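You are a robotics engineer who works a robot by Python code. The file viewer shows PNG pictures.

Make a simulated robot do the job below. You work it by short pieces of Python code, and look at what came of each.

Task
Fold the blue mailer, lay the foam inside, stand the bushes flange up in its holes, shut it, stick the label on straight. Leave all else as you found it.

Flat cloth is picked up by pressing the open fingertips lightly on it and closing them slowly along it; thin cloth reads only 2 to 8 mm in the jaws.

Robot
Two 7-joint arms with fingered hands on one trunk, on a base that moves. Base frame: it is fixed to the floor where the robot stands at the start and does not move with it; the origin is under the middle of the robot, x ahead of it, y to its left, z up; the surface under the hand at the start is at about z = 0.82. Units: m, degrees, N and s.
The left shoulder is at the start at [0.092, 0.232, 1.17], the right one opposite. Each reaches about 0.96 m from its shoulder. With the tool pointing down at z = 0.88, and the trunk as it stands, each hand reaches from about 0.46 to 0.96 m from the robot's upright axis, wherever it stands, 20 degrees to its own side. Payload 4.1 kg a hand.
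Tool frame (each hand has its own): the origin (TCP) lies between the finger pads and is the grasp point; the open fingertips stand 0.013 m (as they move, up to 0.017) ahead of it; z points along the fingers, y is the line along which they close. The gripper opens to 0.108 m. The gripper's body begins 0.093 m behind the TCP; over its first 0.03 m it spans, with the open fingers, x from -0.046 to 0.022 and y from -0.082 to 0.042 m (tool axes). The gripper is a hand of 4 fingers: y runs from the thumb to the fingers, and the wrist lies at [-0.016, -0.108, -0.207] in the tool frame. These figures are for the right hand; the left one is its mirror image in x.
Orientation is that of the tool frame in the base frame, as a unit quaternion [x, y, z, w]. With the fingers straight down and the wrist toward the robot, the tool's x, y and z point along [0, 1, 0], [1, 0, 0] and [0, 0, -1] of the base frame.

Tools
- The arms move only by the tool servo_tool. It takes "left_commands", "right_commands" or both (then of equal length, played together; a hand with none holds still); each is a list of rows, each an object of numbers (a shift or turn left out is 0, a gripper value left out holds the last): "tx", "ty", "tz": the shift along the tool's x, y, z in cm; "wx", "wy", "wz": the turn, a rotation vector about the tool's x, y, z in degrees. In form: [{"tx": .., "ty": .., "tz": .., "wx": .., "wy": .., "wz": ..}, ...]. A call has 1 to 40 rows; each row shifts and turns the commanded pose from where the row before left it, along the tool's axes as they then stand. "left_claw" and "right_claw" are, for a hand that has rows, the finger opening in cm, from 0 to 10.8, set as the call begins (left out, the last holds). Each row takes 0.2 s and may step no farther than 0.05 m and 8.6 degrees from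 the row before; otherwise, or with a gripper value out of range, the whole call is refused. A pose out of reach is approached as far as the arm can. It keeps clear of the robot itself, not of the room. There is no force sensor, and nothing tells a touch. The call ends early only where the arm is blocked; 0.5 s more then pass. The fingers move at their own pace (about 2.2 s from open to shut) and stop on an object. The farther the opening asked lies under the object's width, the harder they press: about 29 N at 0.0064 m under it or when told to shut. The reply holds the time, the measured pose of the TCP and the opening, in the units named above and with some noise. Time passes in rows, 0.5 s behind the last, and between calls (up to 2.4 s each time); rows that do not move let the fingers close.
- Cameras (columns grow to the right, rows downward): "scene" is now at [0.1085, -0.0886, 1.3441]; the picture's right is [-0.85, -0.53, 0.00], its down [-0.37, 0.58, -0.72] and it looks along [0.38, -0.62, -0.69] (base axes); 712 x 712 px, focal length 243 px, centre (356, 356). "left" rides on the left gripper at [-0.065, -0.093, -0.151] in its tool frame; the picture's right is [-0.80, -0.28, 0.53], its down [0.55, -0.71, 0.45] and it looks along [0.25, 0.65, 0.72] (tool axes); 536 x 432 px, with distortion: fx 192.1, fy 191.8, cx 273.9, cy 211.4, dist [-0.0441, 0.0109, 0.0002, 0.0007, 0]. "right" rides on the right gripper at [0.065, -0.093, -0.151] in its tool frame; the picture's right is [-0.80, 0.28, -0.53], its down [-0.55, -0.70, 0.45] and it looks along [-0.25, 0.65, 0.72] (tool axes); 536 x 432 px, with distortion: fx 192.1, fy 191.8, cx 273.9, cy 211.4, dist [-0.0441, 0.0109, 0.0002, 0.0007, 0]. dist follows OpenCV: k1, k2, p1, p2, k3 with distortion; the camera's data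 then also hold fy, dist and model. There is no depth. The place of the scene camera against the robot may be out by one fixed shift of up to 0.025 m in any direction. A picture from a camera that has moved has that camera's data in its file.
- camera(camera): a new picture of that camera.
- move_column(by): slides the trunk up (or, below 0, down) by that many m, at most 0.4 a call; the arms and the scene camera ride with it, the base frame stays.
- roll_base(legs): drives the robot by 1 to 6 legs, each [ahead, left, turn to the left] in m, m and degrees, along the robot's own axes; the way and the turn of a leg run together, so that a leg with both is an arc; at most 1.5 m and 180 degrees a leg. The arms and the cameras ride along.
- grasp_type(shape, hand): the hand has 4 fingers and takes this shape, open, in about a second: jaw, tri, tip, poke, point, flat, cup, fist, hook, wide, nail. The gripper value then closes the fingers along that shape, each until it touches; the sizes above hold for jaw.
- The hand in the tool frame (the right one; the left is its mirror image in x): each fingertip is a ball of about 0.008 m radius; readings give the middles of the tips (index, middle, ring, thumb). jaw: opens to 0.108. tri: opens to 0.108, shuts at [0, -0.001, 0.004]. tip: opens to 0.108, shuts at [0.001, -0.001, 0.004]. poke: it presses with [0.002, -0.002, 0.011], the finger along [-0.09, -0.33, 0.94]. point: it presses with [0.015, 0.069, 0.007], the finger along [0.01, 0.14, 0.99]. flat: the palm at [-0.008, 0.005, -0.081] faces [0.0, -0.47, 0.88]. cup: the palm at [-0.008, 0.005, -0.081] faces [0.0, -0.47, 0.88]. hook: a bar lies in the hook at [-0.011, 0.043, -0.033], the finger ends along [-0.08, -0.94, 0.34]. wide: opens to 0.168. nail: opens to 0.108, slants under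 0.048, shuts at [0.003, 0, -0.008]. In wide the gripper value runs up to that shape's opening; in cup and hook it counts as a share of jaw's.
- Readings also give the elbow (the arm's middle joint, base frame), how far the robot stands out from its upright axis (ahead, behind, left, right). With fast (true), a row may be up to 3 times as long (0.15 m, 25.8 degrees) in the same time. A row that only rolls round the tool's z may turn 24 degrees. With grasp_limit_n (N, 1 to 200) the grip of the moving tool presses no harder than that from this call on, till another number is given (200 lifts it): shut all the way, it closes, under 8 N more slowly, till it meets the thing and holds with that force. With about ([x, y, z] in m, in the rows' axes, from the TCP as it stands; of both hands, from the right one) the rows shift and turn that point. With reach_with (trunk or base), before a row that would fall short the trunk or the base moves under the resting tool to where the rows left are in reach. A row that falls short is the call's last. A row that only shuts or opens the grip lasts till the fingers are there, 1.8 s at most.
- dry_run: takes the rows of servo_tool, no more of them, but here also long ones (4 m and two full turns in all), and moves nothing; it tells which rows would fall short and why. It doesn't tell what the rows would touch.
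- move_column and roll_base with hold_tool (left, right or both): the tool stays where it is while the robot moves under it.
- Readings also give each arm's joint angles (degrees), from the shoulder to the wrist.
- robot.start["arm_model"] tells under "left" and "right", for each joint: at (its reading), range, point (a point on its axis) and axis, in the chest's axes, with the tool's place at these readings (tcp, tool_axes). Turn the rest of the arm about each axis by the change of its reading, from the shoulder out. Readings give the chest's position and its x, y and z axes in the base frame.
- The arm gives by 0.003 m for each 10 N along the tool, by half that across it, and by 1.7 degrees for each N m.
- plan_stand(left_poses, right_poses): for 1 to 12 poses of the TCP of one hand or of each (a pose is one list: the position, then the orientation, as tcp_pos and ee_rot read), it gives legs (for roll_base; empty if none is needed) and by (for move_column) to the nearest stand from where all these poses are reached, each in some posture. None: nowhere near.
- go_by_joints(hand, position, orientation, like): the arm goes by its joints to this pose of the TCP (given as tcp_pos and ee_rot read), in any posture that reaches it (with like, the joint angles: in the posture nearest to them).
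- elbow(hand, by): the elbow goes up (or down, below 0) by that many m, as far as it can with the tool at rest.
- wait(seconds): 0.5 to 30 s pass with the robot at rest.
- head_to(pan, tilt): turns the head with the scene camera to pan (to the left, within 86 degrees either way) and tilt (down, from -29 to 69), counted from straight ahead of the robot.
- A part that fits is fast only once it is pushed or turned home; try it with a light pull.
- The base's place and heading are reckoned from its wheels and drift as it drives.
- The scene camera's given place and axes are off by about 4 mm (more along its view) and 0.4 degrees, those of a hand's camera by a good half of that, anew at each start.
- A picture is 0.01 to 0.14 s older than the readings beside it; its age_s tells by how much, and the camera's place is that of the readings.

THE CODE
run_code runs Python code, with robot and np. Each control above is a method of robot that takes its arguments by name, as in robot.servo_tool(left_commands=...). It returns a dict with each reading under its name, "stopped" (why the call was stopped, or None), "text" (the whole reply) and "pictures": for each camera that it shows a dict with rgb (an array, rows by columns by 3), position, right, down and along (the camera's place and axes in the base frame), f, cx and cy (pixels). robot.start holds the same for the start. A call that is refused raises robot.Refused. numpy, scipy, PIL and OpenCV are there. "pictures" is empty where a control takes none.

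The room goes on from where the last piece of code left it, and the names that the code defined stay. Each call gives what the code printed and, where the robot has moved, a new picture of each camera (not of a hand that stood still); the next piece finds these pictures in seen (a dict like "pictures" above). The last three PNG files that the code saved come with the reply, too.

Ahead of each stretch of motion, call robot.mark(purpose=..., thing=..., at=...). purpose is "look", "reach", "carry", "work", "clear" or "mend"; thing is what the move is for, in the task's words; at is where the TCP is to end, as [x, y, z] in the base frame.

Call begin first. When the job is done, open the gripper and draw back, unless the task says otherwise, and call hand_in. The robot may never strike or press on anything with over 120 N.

Request:
begin()

```text
The code runs in /workdir/runs/start0.
time: 0.0
left_tcp_pos: [0.6986, -0.0454, 1.0398]
left_ee_rot: [0.707, 0.707, 0.0, -0.001]
left_finger_gap: 0.1075
left_shape: jaw
left_fingertips: [[-0.0082, 0.0616, 0.0042], [0.0103, 0.0617, 0.0048], [0.0279, 0.0615, 0.0004], [0.0065, -0.0617, 0.0021]]
left_joint angles: [95.7, 31.8, -69.0, 76.3, -115.5, 81.5, -114.8]
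left_elbow: [0.4674, 0.2842, 1.2346]
right_tcp_pos: [0.462, -0.5074, 1.04]
right_ee_rot: [0.708, 0.706, 0.001, -0.002]
right_finger_gap: 0.1079
right_shape: jaw
right_fingertips: [[0.0087, 0.0609, 0.0042], [-0.0102, 0.0628, 0.0041], [-0.0278, 0.0615, -0.0002], [-0.008, -0.0611, 0.0018]]
right_joint angles: [2.6, 146.7, -43.4, 128.2, 33.6, 5.9, 94.7]
right_elbow: [0.0833, -0.4689, 1.4548]
trunk travel left (down, up): [-0.654, 0.286]
robot x, y, heading: [0.0016, 0.0027, -0.2]
stands out: [0.78, 0.289, 0.351, 0.575]
chest position: [0.0051, -0.0016, 1.1477]
chest axes: [[1.0, 0.0, -0.0036], [0.0, 1.0, 0.0017], [0.0036, -0.0017, 1.0]]
head pan, tilt: [-58.1, 43.4]
at 0 s; pictures: scene, right, left
```

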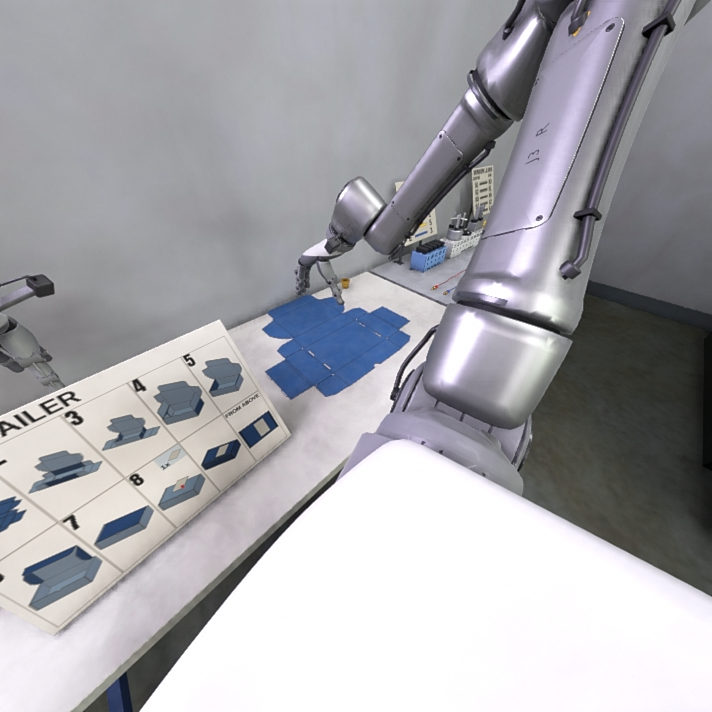

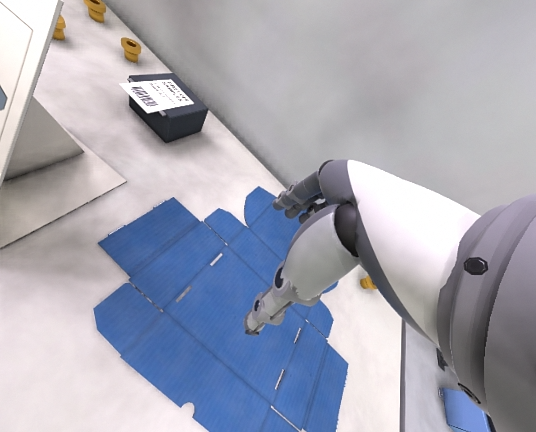

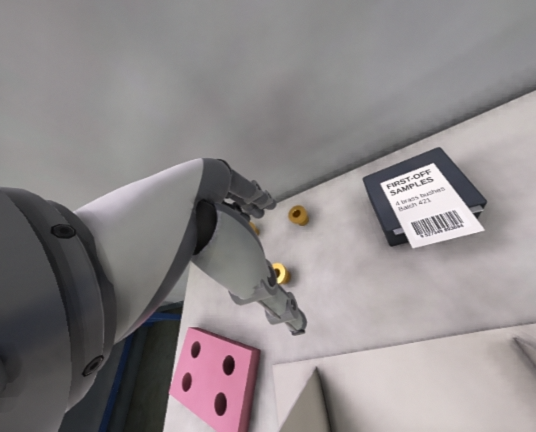

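```python
from PIL import Image
import os
print(os.getcwd())
print(robot.start.keys())
for k,v in robot.start['pictures'].items():
    print(k,{a:(b if a!='rgb' else b.shape) for a,b in v.items()})
    Image.fromarray(v['rgb']).save(f's0_{k}.png')
print(robot.start['text'])
print(robot.start['arm_model'])
im=Image.fromarray(robot.start['pictures']['scene']['rgb'])
im.crop((0,300,320,650)).resize((1280,1400),Image.LANCZOS).save('a.png')
im.crop((240,260,440,420)).resize((1400,1120),Image.LANCZOS).save('b.png')
```

```text
/workdir/runs/start0
dict_keys(['stopped', 'text', 'time', 'left_tcp_pos', 'left_ee_rot', 'left_finger_gap', 'left_shape', 'left_fingertips', 'left_joint angles', 'left_elbow', 'right_tcp_pos', 'right_ee_rot', 'right_finger_gap', 'right_shape', 'right_fingertips', 'right_joint angles', 'right_elbow', 'trunk travel left (down, up)', 'robot x, y, heading', 'stands out', 'chest position', 'chest axes', 'head pan, tilt', 'pictures', 'arm_model'])
scene {'position': array([ 0.1085, -0.0886,  1.3441]), 'right': array([-0.849 , -0.5283,  0.0022]), 'down': array([-0.3658,  0.5849, -0.724 ]), 'along': array([ 0.3812, -0.6155, -0.6898]), 'f': 243.0, 'cx': 356.0, 'cy': 356.0, 'age_s': 0.041, 'rgb': (712, 712, 3)}
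right {'position': array([ 0.371 , -0.4426,  1.1899]), 'right': array([ 0.2822, -0.7983,  0.5321]), 'down': array([-0.7062, -0.5482, -0.4481]), 'along': array([ 0.6494, -0.2493, -0.7184]), 'f': 192.1, 'cx': 273.9, 'cy': 211.4, 'fy': 191.8, 'dist': array([-0.0441,  0.0109,  0.0002,  0.0007,  0.    ]), 'model': 'radial', 'age_s': 0.049, 'rgb': (432, 536, 3)}
left {'position': array([ 0.6043, -0.1112,  1.1919]), 'right': array([-0.2837, -0.7979, -0.5319]), 'down': array([-0.7057,  0.5493, -0.4476]), 'along': array([ 0.6492,  0.2484, -0.7189]), 'f': 192.1, 'cx': 273.9, 'cy': 211.4, 'fy': 191.8, 'dist': array([-0.0441,  0.0109,  0.0002,  0.0007,  0.    ]), 'model': 'radial', 'age_s': 0.033, 'rgb': (432, 536, 3)}
time: 0.0
left_tcp_pos: [0.6986, -0.0454, 1.0398]
left_ee_rot: [0.707, 0.707, 0.0, -0.001]
left_finger_gap: 0.1075
left_shape: jaw
left_fingertips: [[-0.0082, 0.0616, 0.0042], [0.0103, 0.0617, 0.0048], [0.0279, 0.0615, 0.0004], [0.0065, -0.0617, 0.0021]]
left_joint angles: [95.7, 31.8, -69.0, 76.3, -115.5, 81.5, -114.8]
left_elbow: [0.4674, 0.2842, 1.2346]
right_tcp_pos: [0.462, -0.5074, 1.04]
right_ee_rot: [0.708, 0.706, 0.001, -0.002]
right_finger_gap: 0.1079
right_shape: jaw
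right_fingertips: [[0.0087, 0.0609, 0.0042], [-0.0102, 0.0628, 0.0041], [-0.0278, 0.0615, -0.0002], [-0.008, -0.0611, 0.0018]]
right_joint angles: [2.6, 146.7, -43.4, 128.2, 33.6, 5.9, 94.7]
right_elbow: [0.0833, -0.4689, 1.4548]
trunk travel left (down, up): [-0.654, 0.286]
robot x, y, heading: [0.0016, 0.0027, -0.2]
stands out: [0.78, 0.289, 0.351, 0.575]
chest position: [0.0051, -0.0016, 1.1477]
chest axes: [[1.0, 0.0, -0.0036], [0.0, 1.0, 0.0017], [0.0036, -0.0017, 1.0]]
head pan, tilt: [-58.1, 43.4]
{'left': {'at': [95.7, 31.76, -68.96, 76.35, -115.52, 81.5, -114.77], 'range': [[-66.0, 170.0], [-23.0, 147.0], [-147.0, 147.0], [2.0, 144.0], [-164.0, 164.0], [-115.0, 115.0], [-172.0, 172.0]], 'point': [[0.0659, 0.1676, 0.0003], [0.0874, 0.2342, 0.0231], [0.198, 0.2586, 0.0425], [0.4622, 0.2847, 0.091], [0.5345, 0.2036, 0.1098], [0.5815, -0.0253, 0.1046], [0.6149, -0.0254, 0.0608]], 'axis': [[0.0011, -0.9558, -0.2939], [-0.1028, -0.2924, 0.9508], [-0.9624, -0.2122, -0.1693], [0.1861, -0.0618, -0.9806], [-0.4193, 0.8976, -0.1361], [0.7217, 0.4205, 0.5499], [-0.6068, 0.0018, 0.7949]], 'slides': [False, False, False, False, False, False, False], 'tcp': [0.6911, -0.042, -0.1017], 'tool_axes': [[-0.0001, 1.0, -0.0024], [1.0, 0.0002, 0.0062], [0.0062, -0.0024, -1.0]]}, 'right': {'at': [2.58, 146.66, -43.37, 128.18, 33.6, 5.9, 94.68], 'range': [[-66.0, 170.0], [-23.0, 147.0], [-147.0, 147.0], [2.0, 144.0], [-164.0, 164.0], [-115.0, 115.0], [-172.0, 172.0]], 'point': [[0.0659, -0.1637, 0.0008], [0.0668, -0.2373, 0.001], [0.0632, -0.3003, 0.097], [0.0784, -0.465, 0.3101], [0.1567, -0.5007, 0.2412], [0.3453, -0.5189, 0.1043], [0.3787, -0.519, 0.0606]], 'axis': [[-0.0011, -0.9548, 0.2972], [-0.9988, -0.0134, -0.0466], [-0.0316, -0.5484, 0.8356], [0.6592, 0.617, 0.4298], [0.6101,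 -0.1048, -0.7854], [0.7923, 0.0822, 0.6045], [0.6067, -0.0023, -0.7949]], 'slides': [False, False, False, False, False, False, False], 'tcp': [0.4549, -0.5032, -0.102], 'tool_axes': [[0.001, 1.0, -0.0022], [1.0, -0.0009, 0.0062], [0.0062, -0.0022, -1.0]]}}
at 0 s; pictures: s0_left.png, a.png, b.png
```

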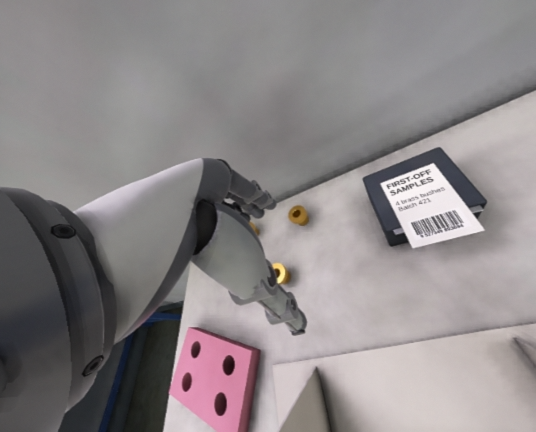

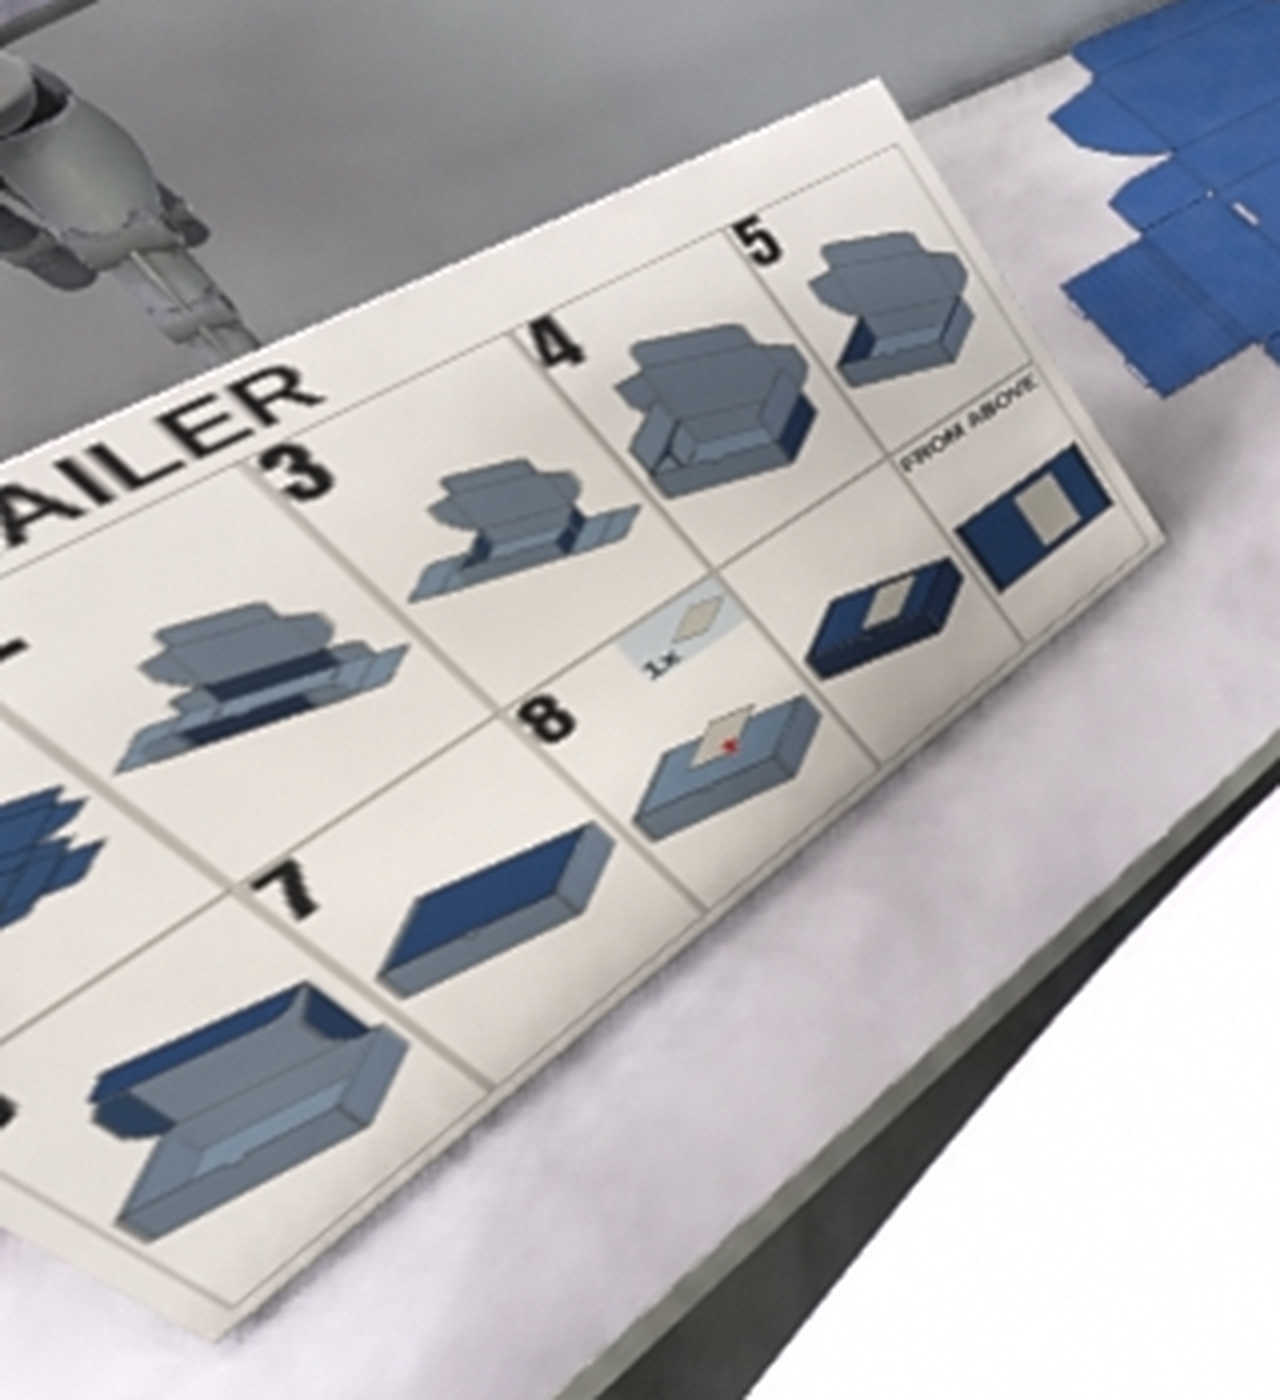

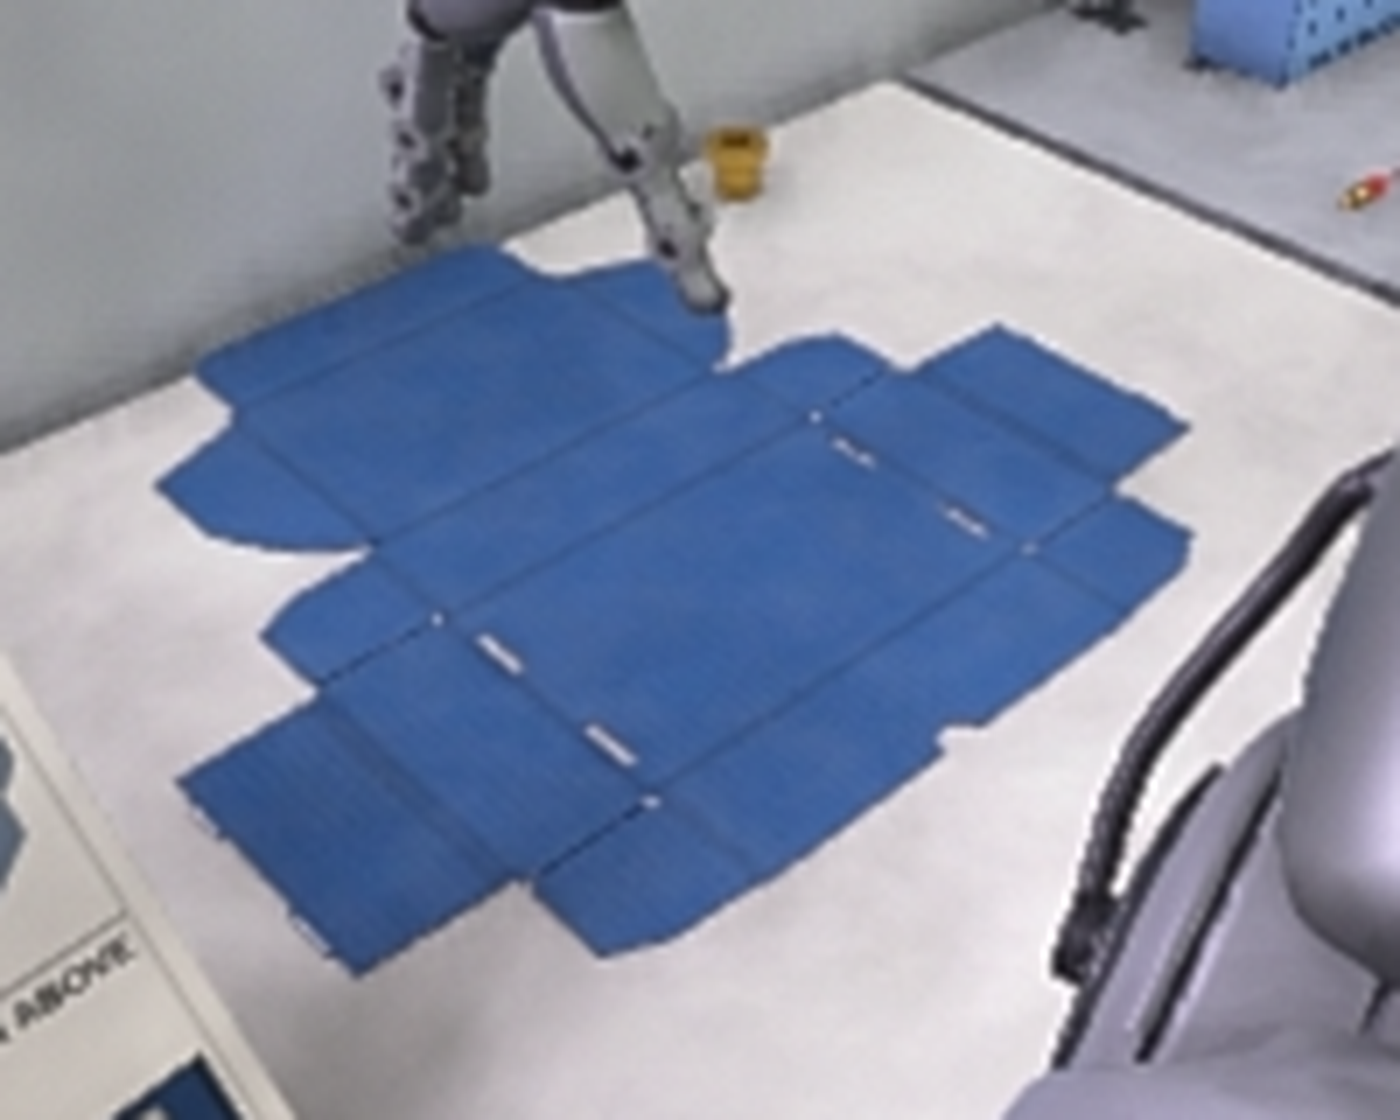

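```python
robot.mark(purpose="look", thing="instruction card and bench", at=[0.6986,-0.0454,1.04])
r=robot.head_to(pan=-5, tilt=45)
print(r['text'])
print(r['pictures'].keys())
```

```text
time: 1.6
left_tcp_pos: [0.6985, -0.0458, 1.0399]
left_ee_rot: [0.707, 0.707, 0.0, -0.001]
left_finger_gap: 0.1075
left_shape: jaw
left_fingertips: [[-0.0082, 0.0616, 0.0042], [0.0103, 0.0617, 0.0048], [0.0279, 0.0615, 0.0004], [0.0065, -0.0617, 0.0021]]
left_joint angles: [95.8, 31.7, -69.0, 76.2, -115.5, 81.6, -114.8]
left_elbow: [0.4699, 0.2809, 1.2366]
right_tcp_pos: [0.4618, -0.5077, 1.04]
right_ee_rot: [0.708, 0.706, 0.001, -0.002]
right_finger_gap: 0.1079
right_shape: jaw
right_fingertips: [[0.0087, 0.0609, 0.0042], [-0.0102, 0.0628, 0.0041], [-0.0278, 0.0615, -0.0002], [-0.008, -0.0611, 0.0018]]
right_joint angles: [2.6, 146.7, -43.5, 128.2, 33.6, 6.0, 94.7]
right_elbow: [0.0849, -0.465, 1.4559]
trunk travel left (down, up): [-0.654, 0.286]
robot x, y, heading: [0.0016, 0.0027, -0.2]
stands out: [0.78, 0.289, 0.35, 0.575]
chest position: [0.0051, -0.0015, 1.1477]
chest axes: [[1.0, 0.0, -0.0036], [0.0, 1.0, 0.0017], [0.0036, -0.0017, 1.0]]
head pan, tilt: [-5.1, 44.9]
dict_keys([])
at 2 s; pictures: scene
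```

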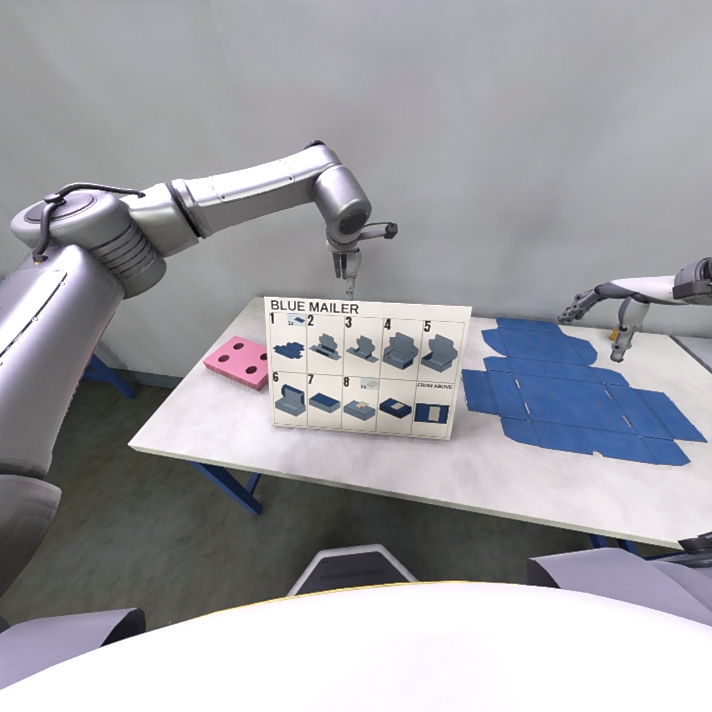

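```python
import cv2, pickle
from scipy.spatial.transform import Rotation as Rot
np.set_printoptions(precision=4,suppress=True,linewidth=160)
P={}
P['s0']=robot.start['pictures']['scene'];P['r0']=robot.start['pictures']['right'];P['l0']=robot.start['pictures']['left']
P['s1']=seen['scene']
def ray(c,u,v):
    if 'dist' in c:
        K=np.array([[c['f'],0,c['cx']],[0,c['fy'],c['cy']],[0,0,1]])
        p=cv2.undistortPointsIter(np.array([[[u,v]]],float),K,np.array(c['dist']),None,None,(3,100,1e-9))[0,0]
    else: p=np.array([(u-c['cx'])/c['f'],(v-c['cy'])/c['f']])
    d=c['right']*p[0]+c['down']*p[1]+c['along']
    return d/np.linalg.norm(d)
def onz(c,u,v,z=0.82):
    d=ray(c,u,v);return c['position']+d*(z-c['position'][2])/d[2]
def proj(c,X):
    X=np.atleast_2d(X)-c['position']
    q=np.stack([X@c['right'],X@c['down'],X@c['along']],1)
    x=q[:,0]/q[:,2];y=q[:,1]/q[:,2]
    if 'dist' in c:
        k1,k2,p1,p2,k3=c['dist'];r2=x*x+y*y;f=1+k1*r2+k2*r2*r2
        x,y=x*f+2*p1*x*y+p2*(r2+2*x*x),y*f+p1*(r2+2*y*y)+2*p2*x*y
        return np.stack([x*c['f']+c['cx'],y*c['fy']+c['cy']],1)
    return np.stack([x*c['f']+c['cx'],y*c['f']+c['cy']],1)
def tri(*obs):
    A=np.zeros((3,3));b=np.zeros(3)
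    for c,u,v in obs:
        d=ray(c,u,v);M=np.eye(3)-np.outer(d,d);A+=M;b+=M@c['position']
    X=np.linalg.solve(A,b)
    return X,[float(np.round(np.linalg.norm(proj(c,X)[0]-[u,v]),1)) for c,u,v in obs]
def crop(c,box,s,name,grid=None):
    from PIL import ImageDraw
    im=Image.fromarray(c['rgb'] if isinstance(c,dict) else c).crop(box).resize((int((box[2]-box[0])*s),int((box[3]-box[1])*s)),Image.BICUBIC)
    if grid:
        d=ImageDraw.Draw(im)
        for u in range((box[0]//grid+1)*grid,box[2],grid):
            x=(u+.5-box[0])*s;d.line([(x,0),(x,8)],fill=(255,0,0));d.text((x+2,8),str(u),fill=(255,0,0))
        for v in range((box[1]//grid+1)*grid,box[3],grid):
            y=(v+.5-box[1])*s;d.line([(0,y),(8,y)],fill=(255,0,0));d.text((10,y-4),str(v),fill=(255,0,0))
    im.save(name)
def stack(cam,n=6):
    cs=[robot.camera(camera=cam)['pictures'][cam] for i in range(n)]
    c=dict(cs[-1]);c['rgb']=np.mean([a['rgb'].astype(float) for a in cs],0).round().astype(np.uint8)
    return c
def ortho(c,z,x0,x1,y0,y1,res,name=None,grid=0.05):
    from PIL import ImageDraw
    xs=np.arange(x1,x0,-res);ys=np.arange(y1,y0,-res)
    X,Y=np.meshgrid(xs,ys,indexing='ij')
    pts=np.stack([X.ravel(),Y.ravel(),np.full(X.size,z)],1)
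    uv=proj(c,pts);uv[((pts-c['position'])@c['along'])<0.02]=-1
    uv=uv.reshape(X.shape+(2,)).astype(np.float32)
    im=Image.fromarray(cv2.remap(c['rgb'],uv[...,0],uv[...,1],cv2.INTER_CUBIC))
    if grid:
        d=ImageDraw.Draw(im)
        for x in np.arange(np.ceil(x0/grid)*grid,x1,grid):
            d.text((2,(x1-x)/res-5),f'{x:.2f}',fill=(255,0,0))
            for y in np.arange(np.ceil(y0/grid)*grid,y1,grid):
                u,v=(y1-y)/res,(x1-x)/res
                d.line([(u-3,v),(u+3,v)],fill=(255,0,0));d.line([(u,v-3),(u,v+3)],fill=(255,0,0))
        for y in np.arange(np.ceil(y0/grid)*grid,y1,grid): d.text(((y1-y)/res-12,2),f'{y:.2f}',fill=(255,0,0))
    if name: im.save(name)
    return im
P['s1']=stack('scene')
print({a:b for a,b in P['s1'].items() if a!='rgb'})
crop(P['s1'],(255,285,480,450),6.5,'a.png')
ortho(P['s1'],0.82,0.15,1.0,-1.0,0.5,0.001,'b.png')
ortho(P['s0'],0.82,0.15,0.85,-1.0,-0.1,0.0007,'c.png')
```

```text
{'position': array([ 0.1544, -0.0112,  1.3414]), 'right': array([-0.0892, -0.996 , -0.0014]), 'down': array([-0.706 ,  0.0642, -0.7053]), 'along': array([ 0.7026, -0.0619, -0.7089]), 'f': 243.0, 'cx': 356.0, 'cy': 356.0, 'age_s': 0.031}
at 2 s; pictures: a.png, b.png, c.png
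```

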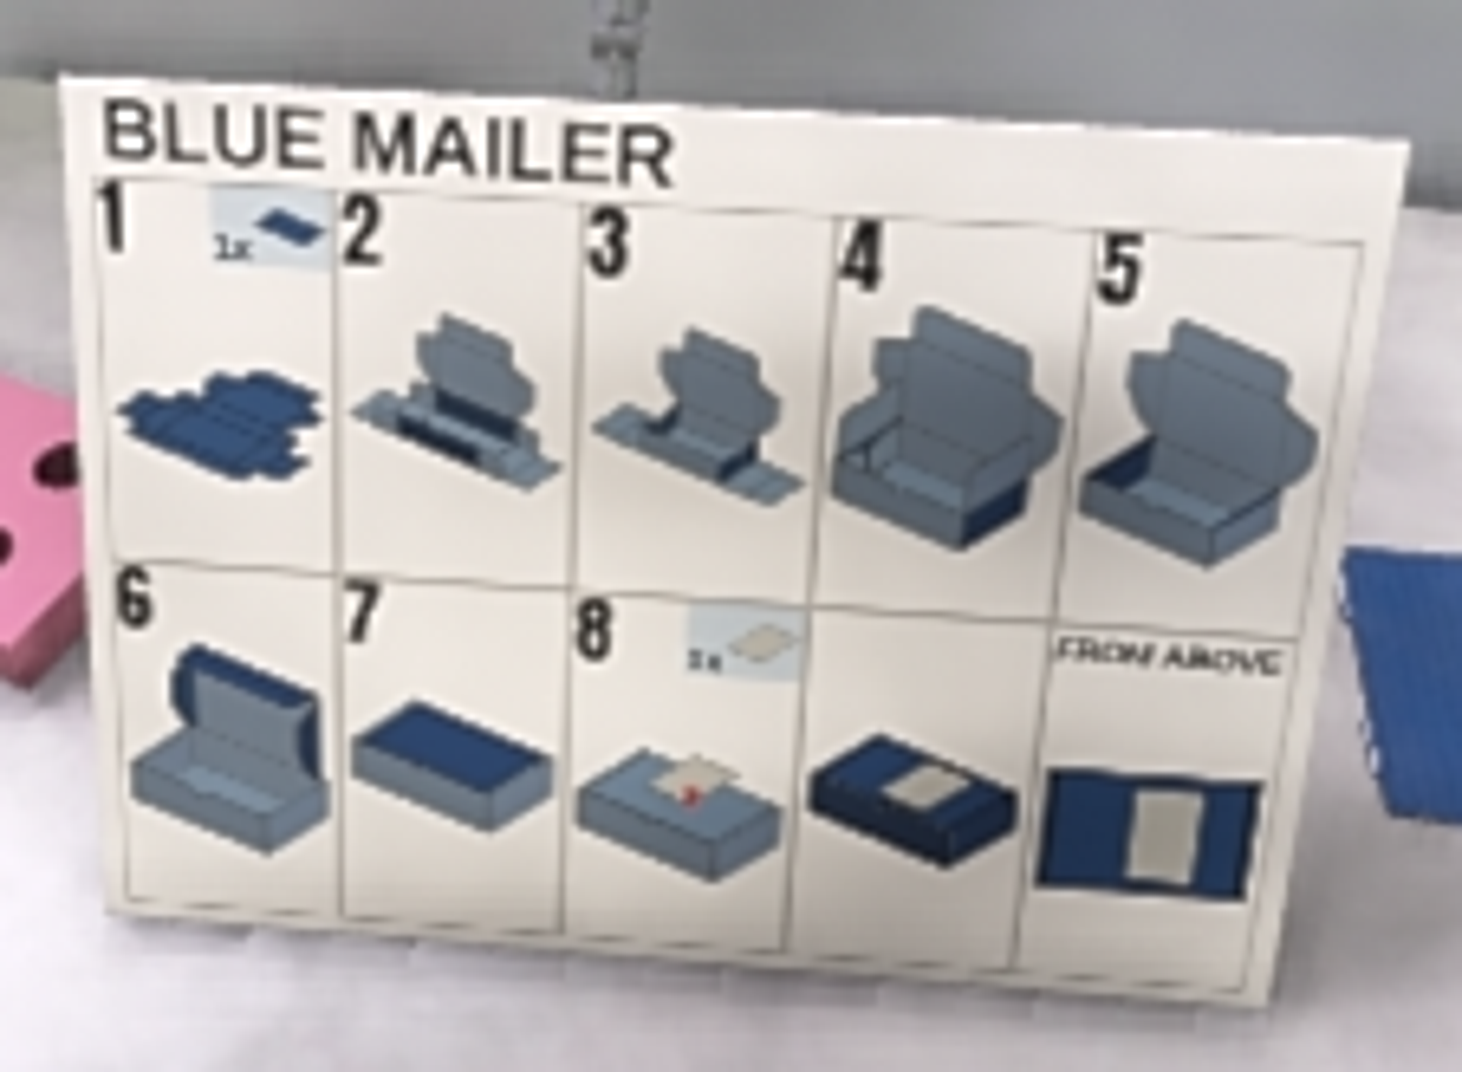

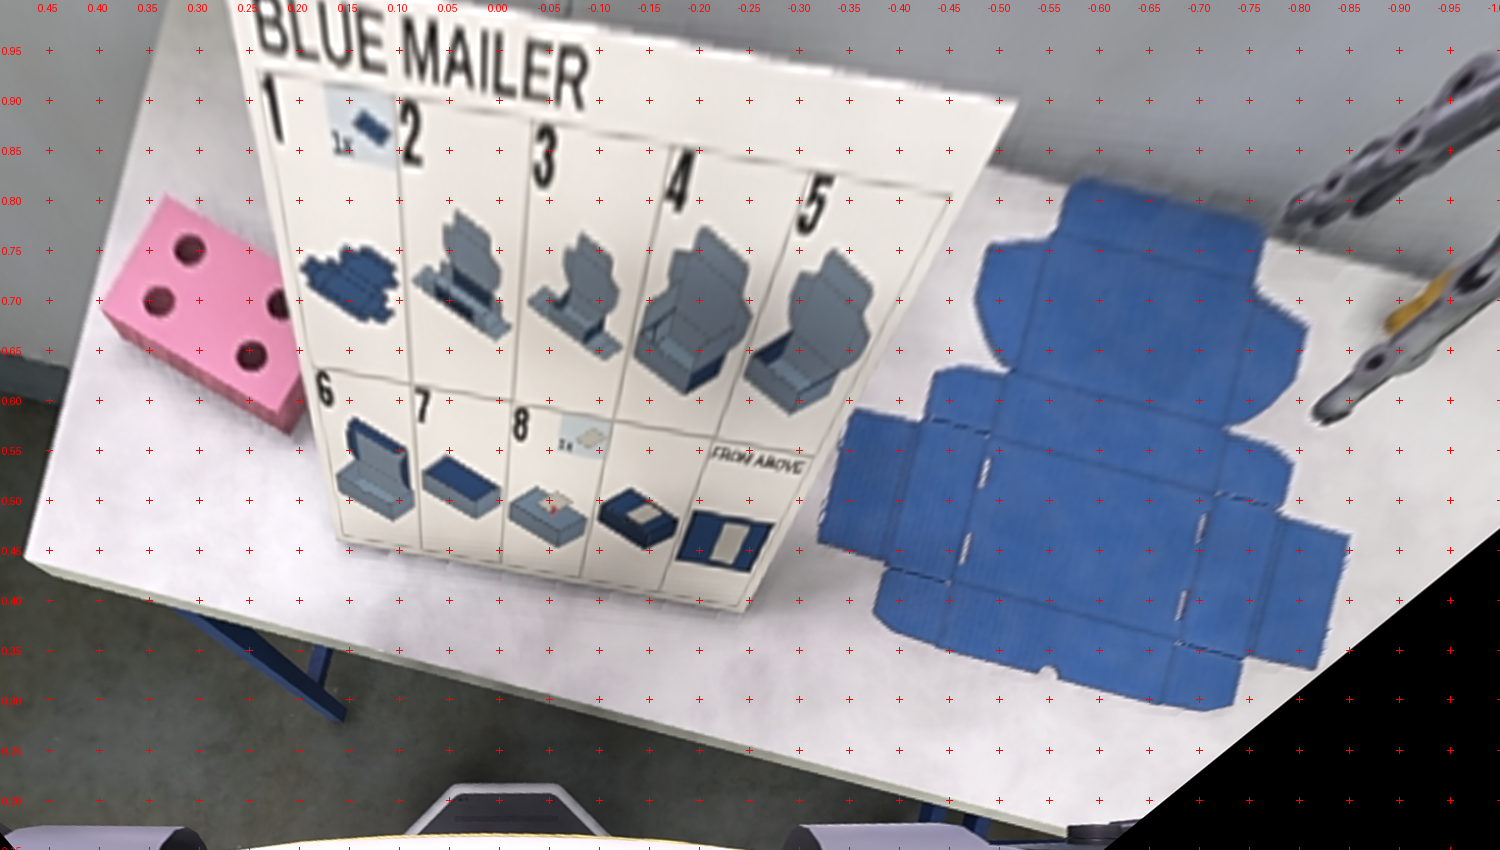

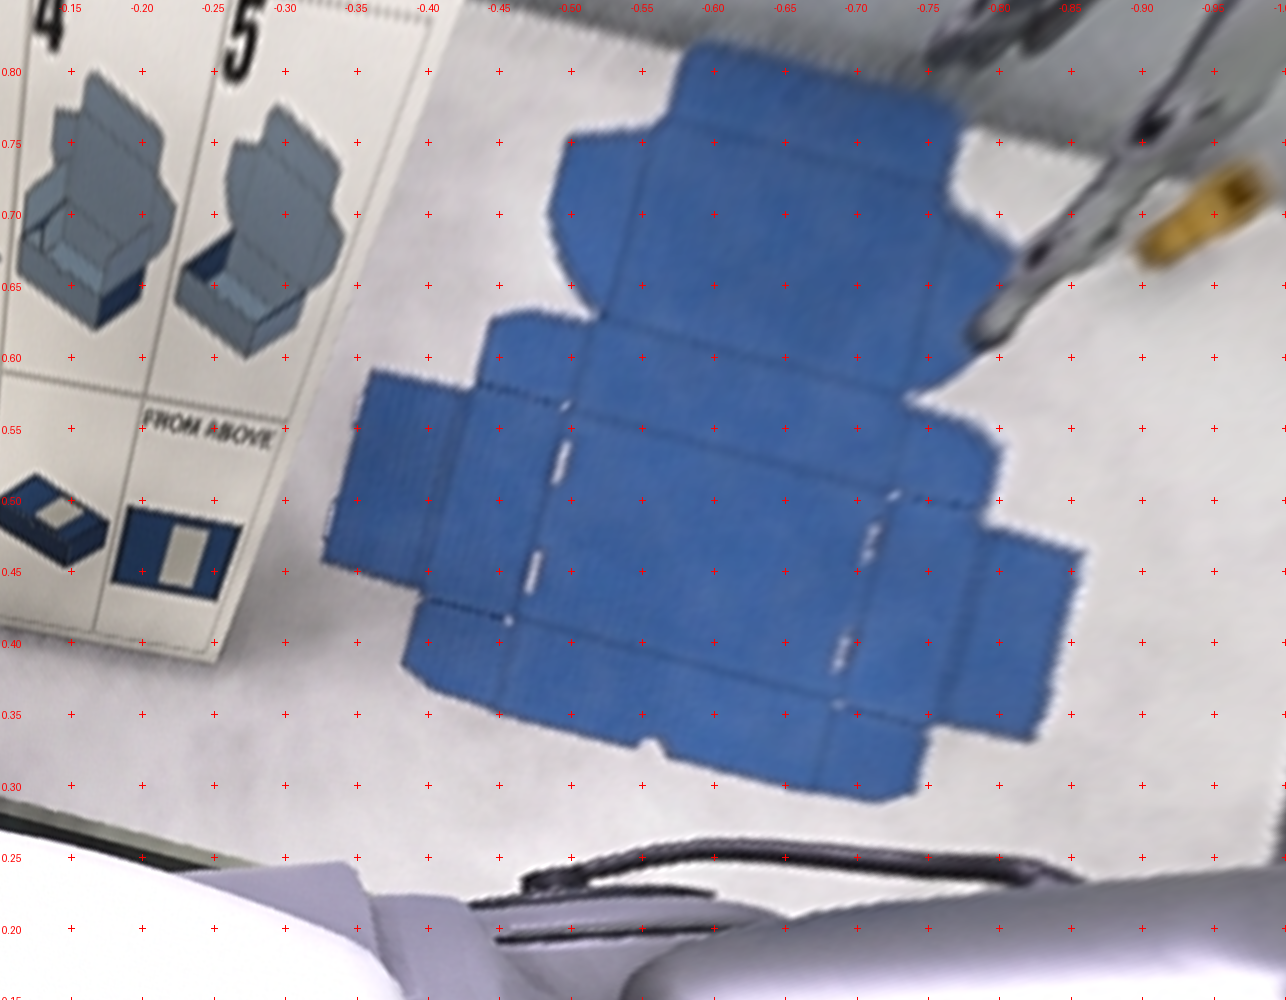

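```python
P['r1']=stack('right');P['l1']=stack('left')
ortho(P['r1'],0.82,0.15,1.0,-1.0,0.2,0.0008,'a.png')
ortho(P['l1'],0.82,0.3,1.1,-0.5,0.5,0.0007,'b.png')
crop(P['r1'],(0,0,536,432),3,'c.png',20)
```

```text
at 2 s; pictures: a.png, b.png, c.png
```

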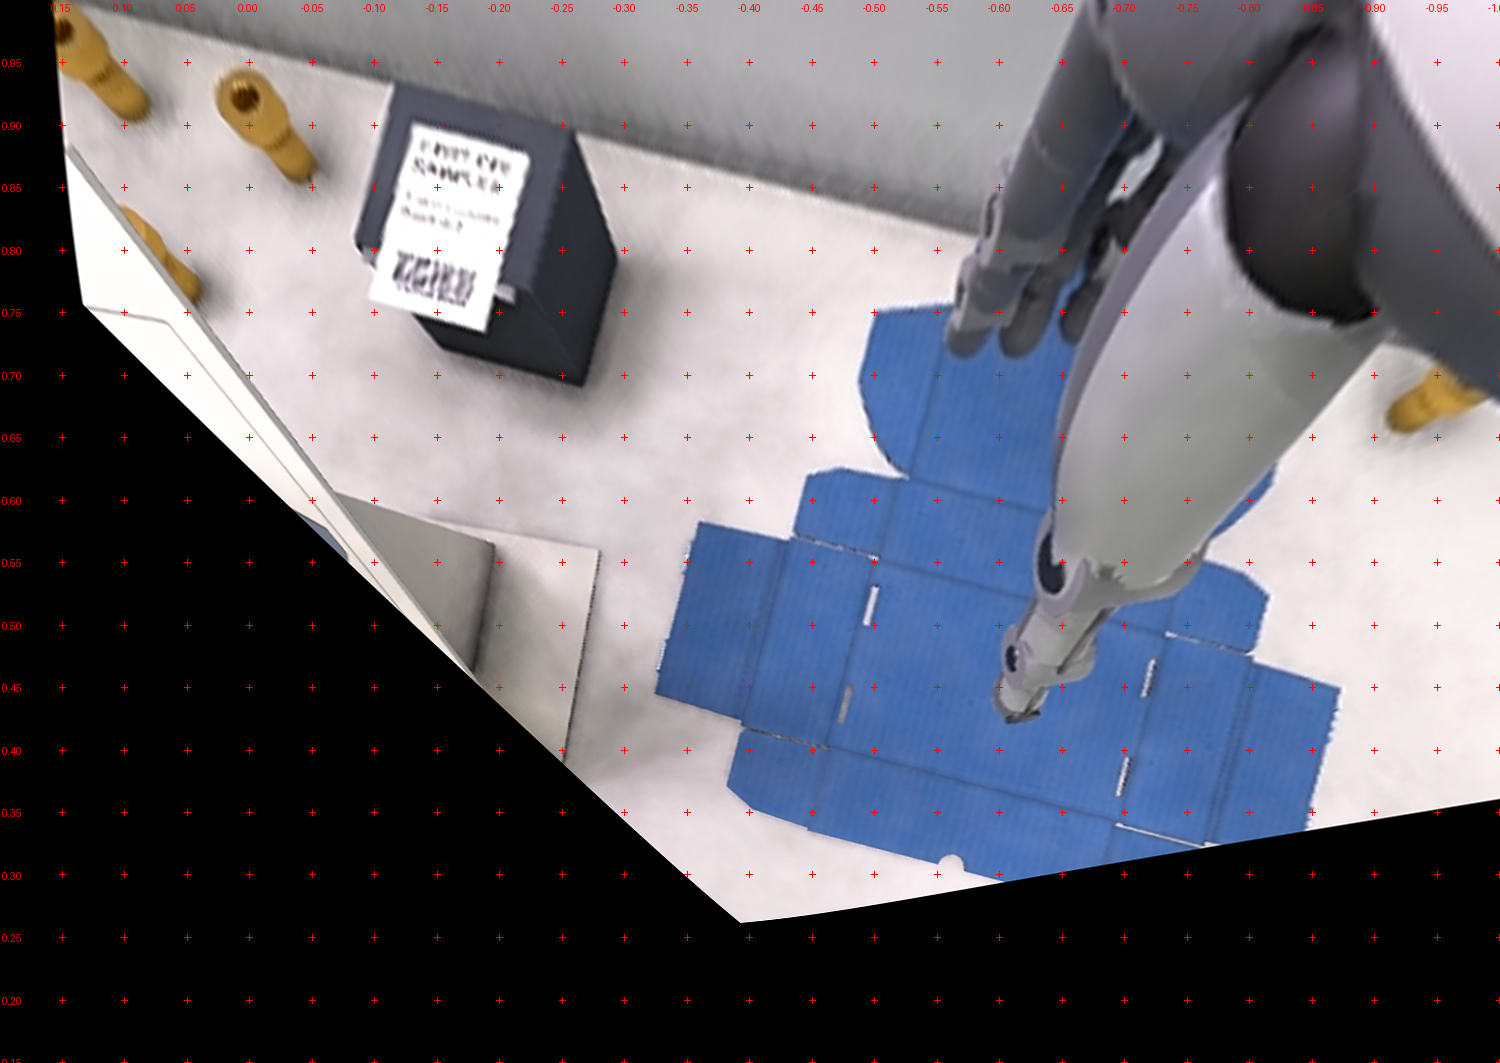

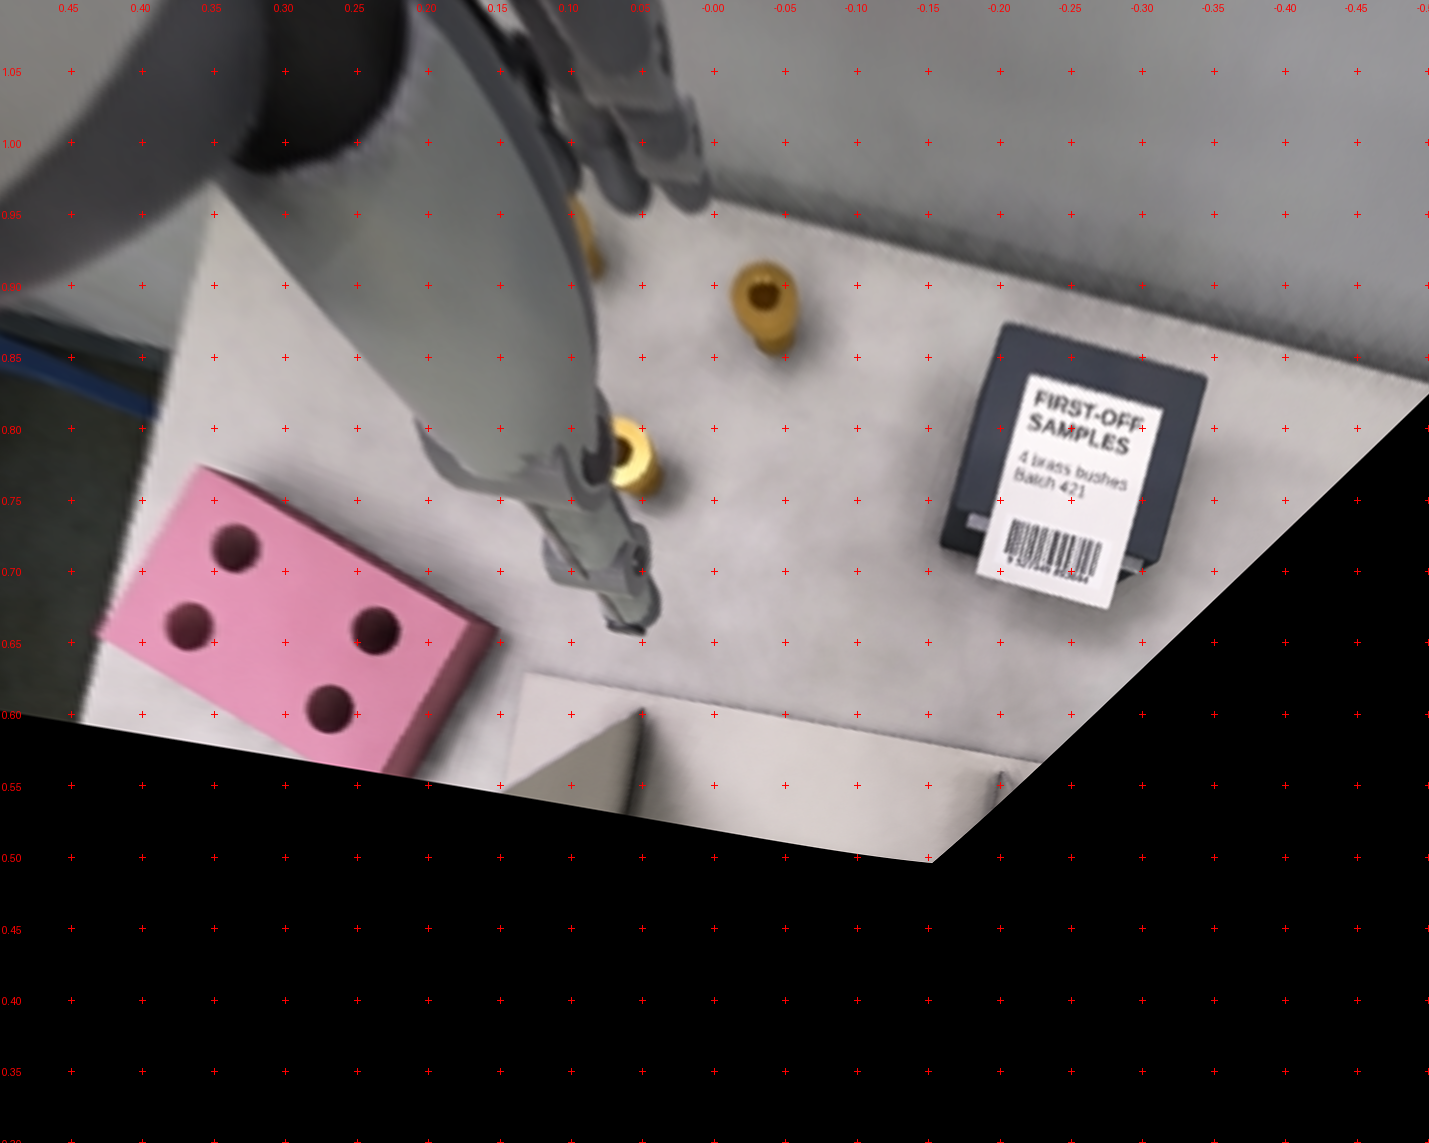

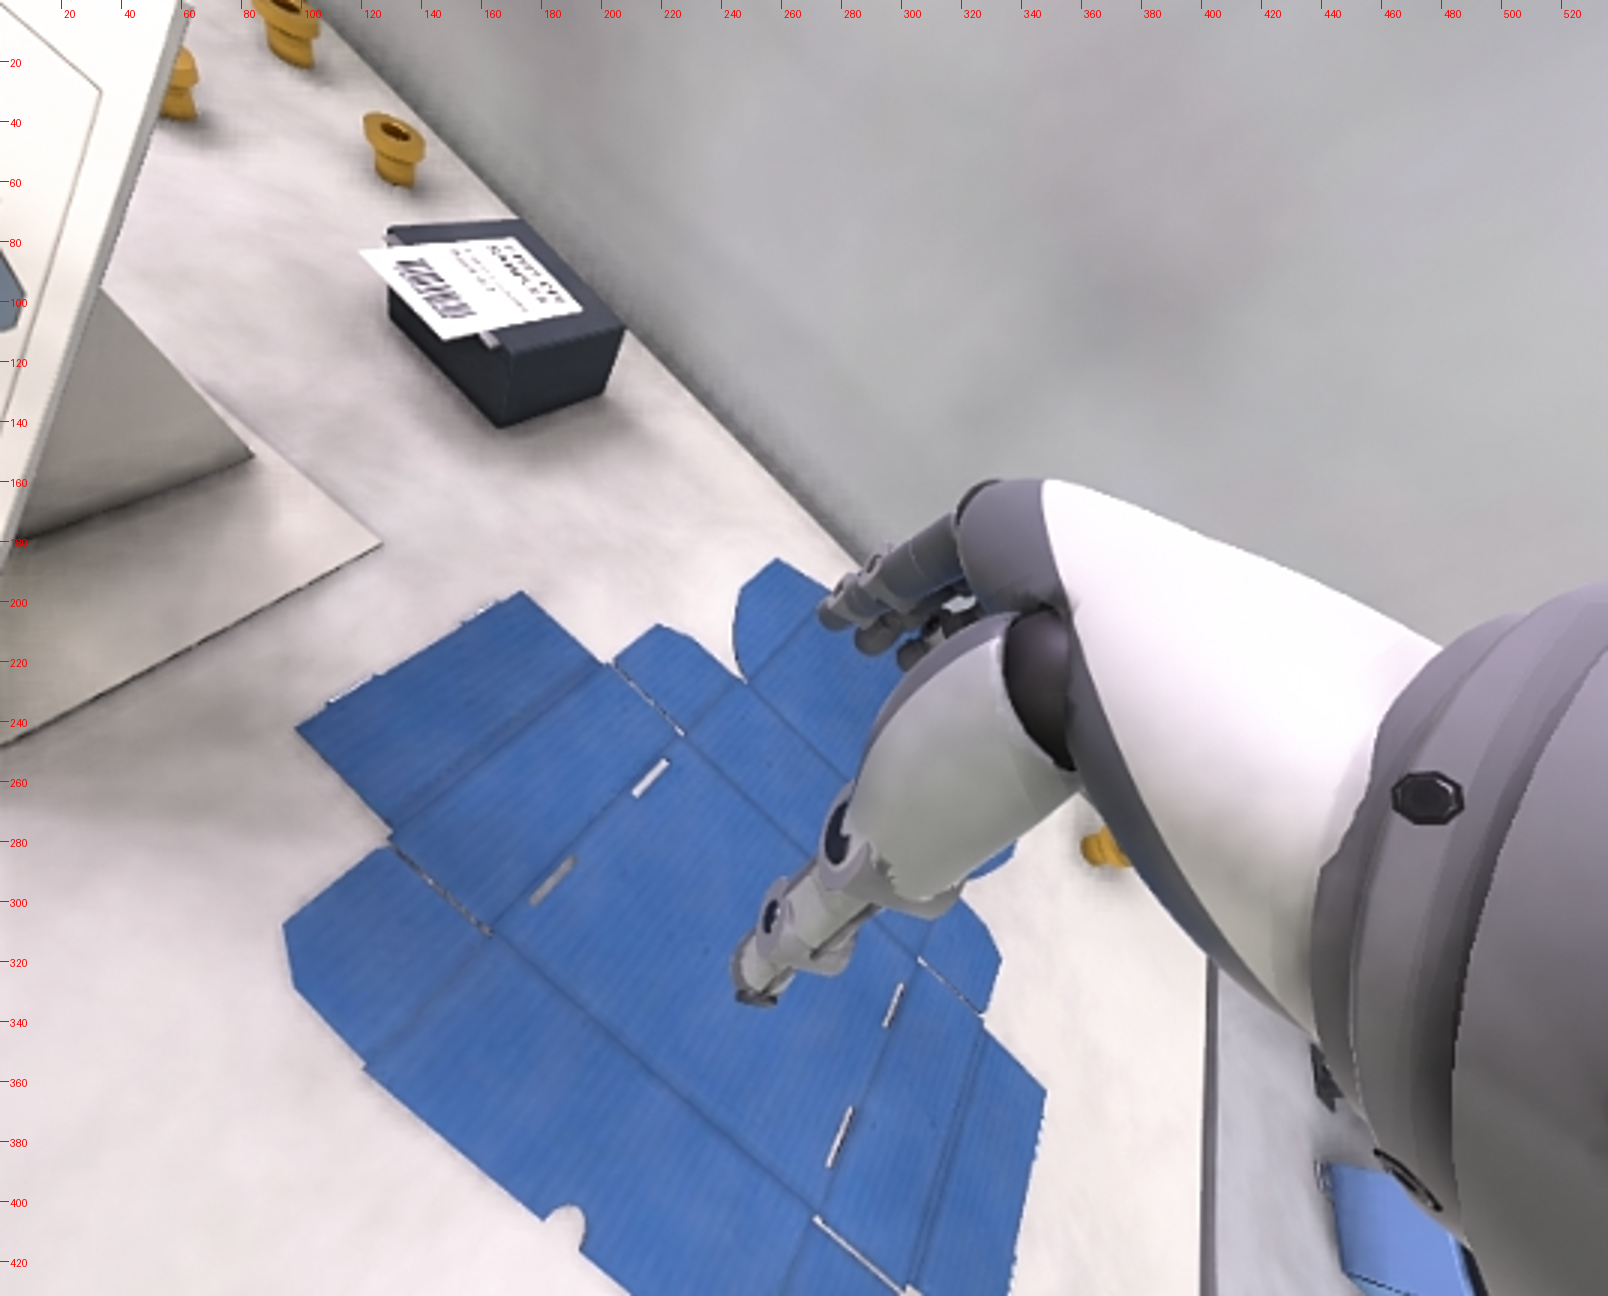

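```python
crop(P['r1'],(80,175,360,432),5.5,'a.png',10)
crop(P['s1'],(450,305,712,475),6,'b.png',10)
crop(P['l1'],(160,130,536,432),4,'c.png',10)
```

```text
at 2 s; pictures: a.png, b.png, c.png
```

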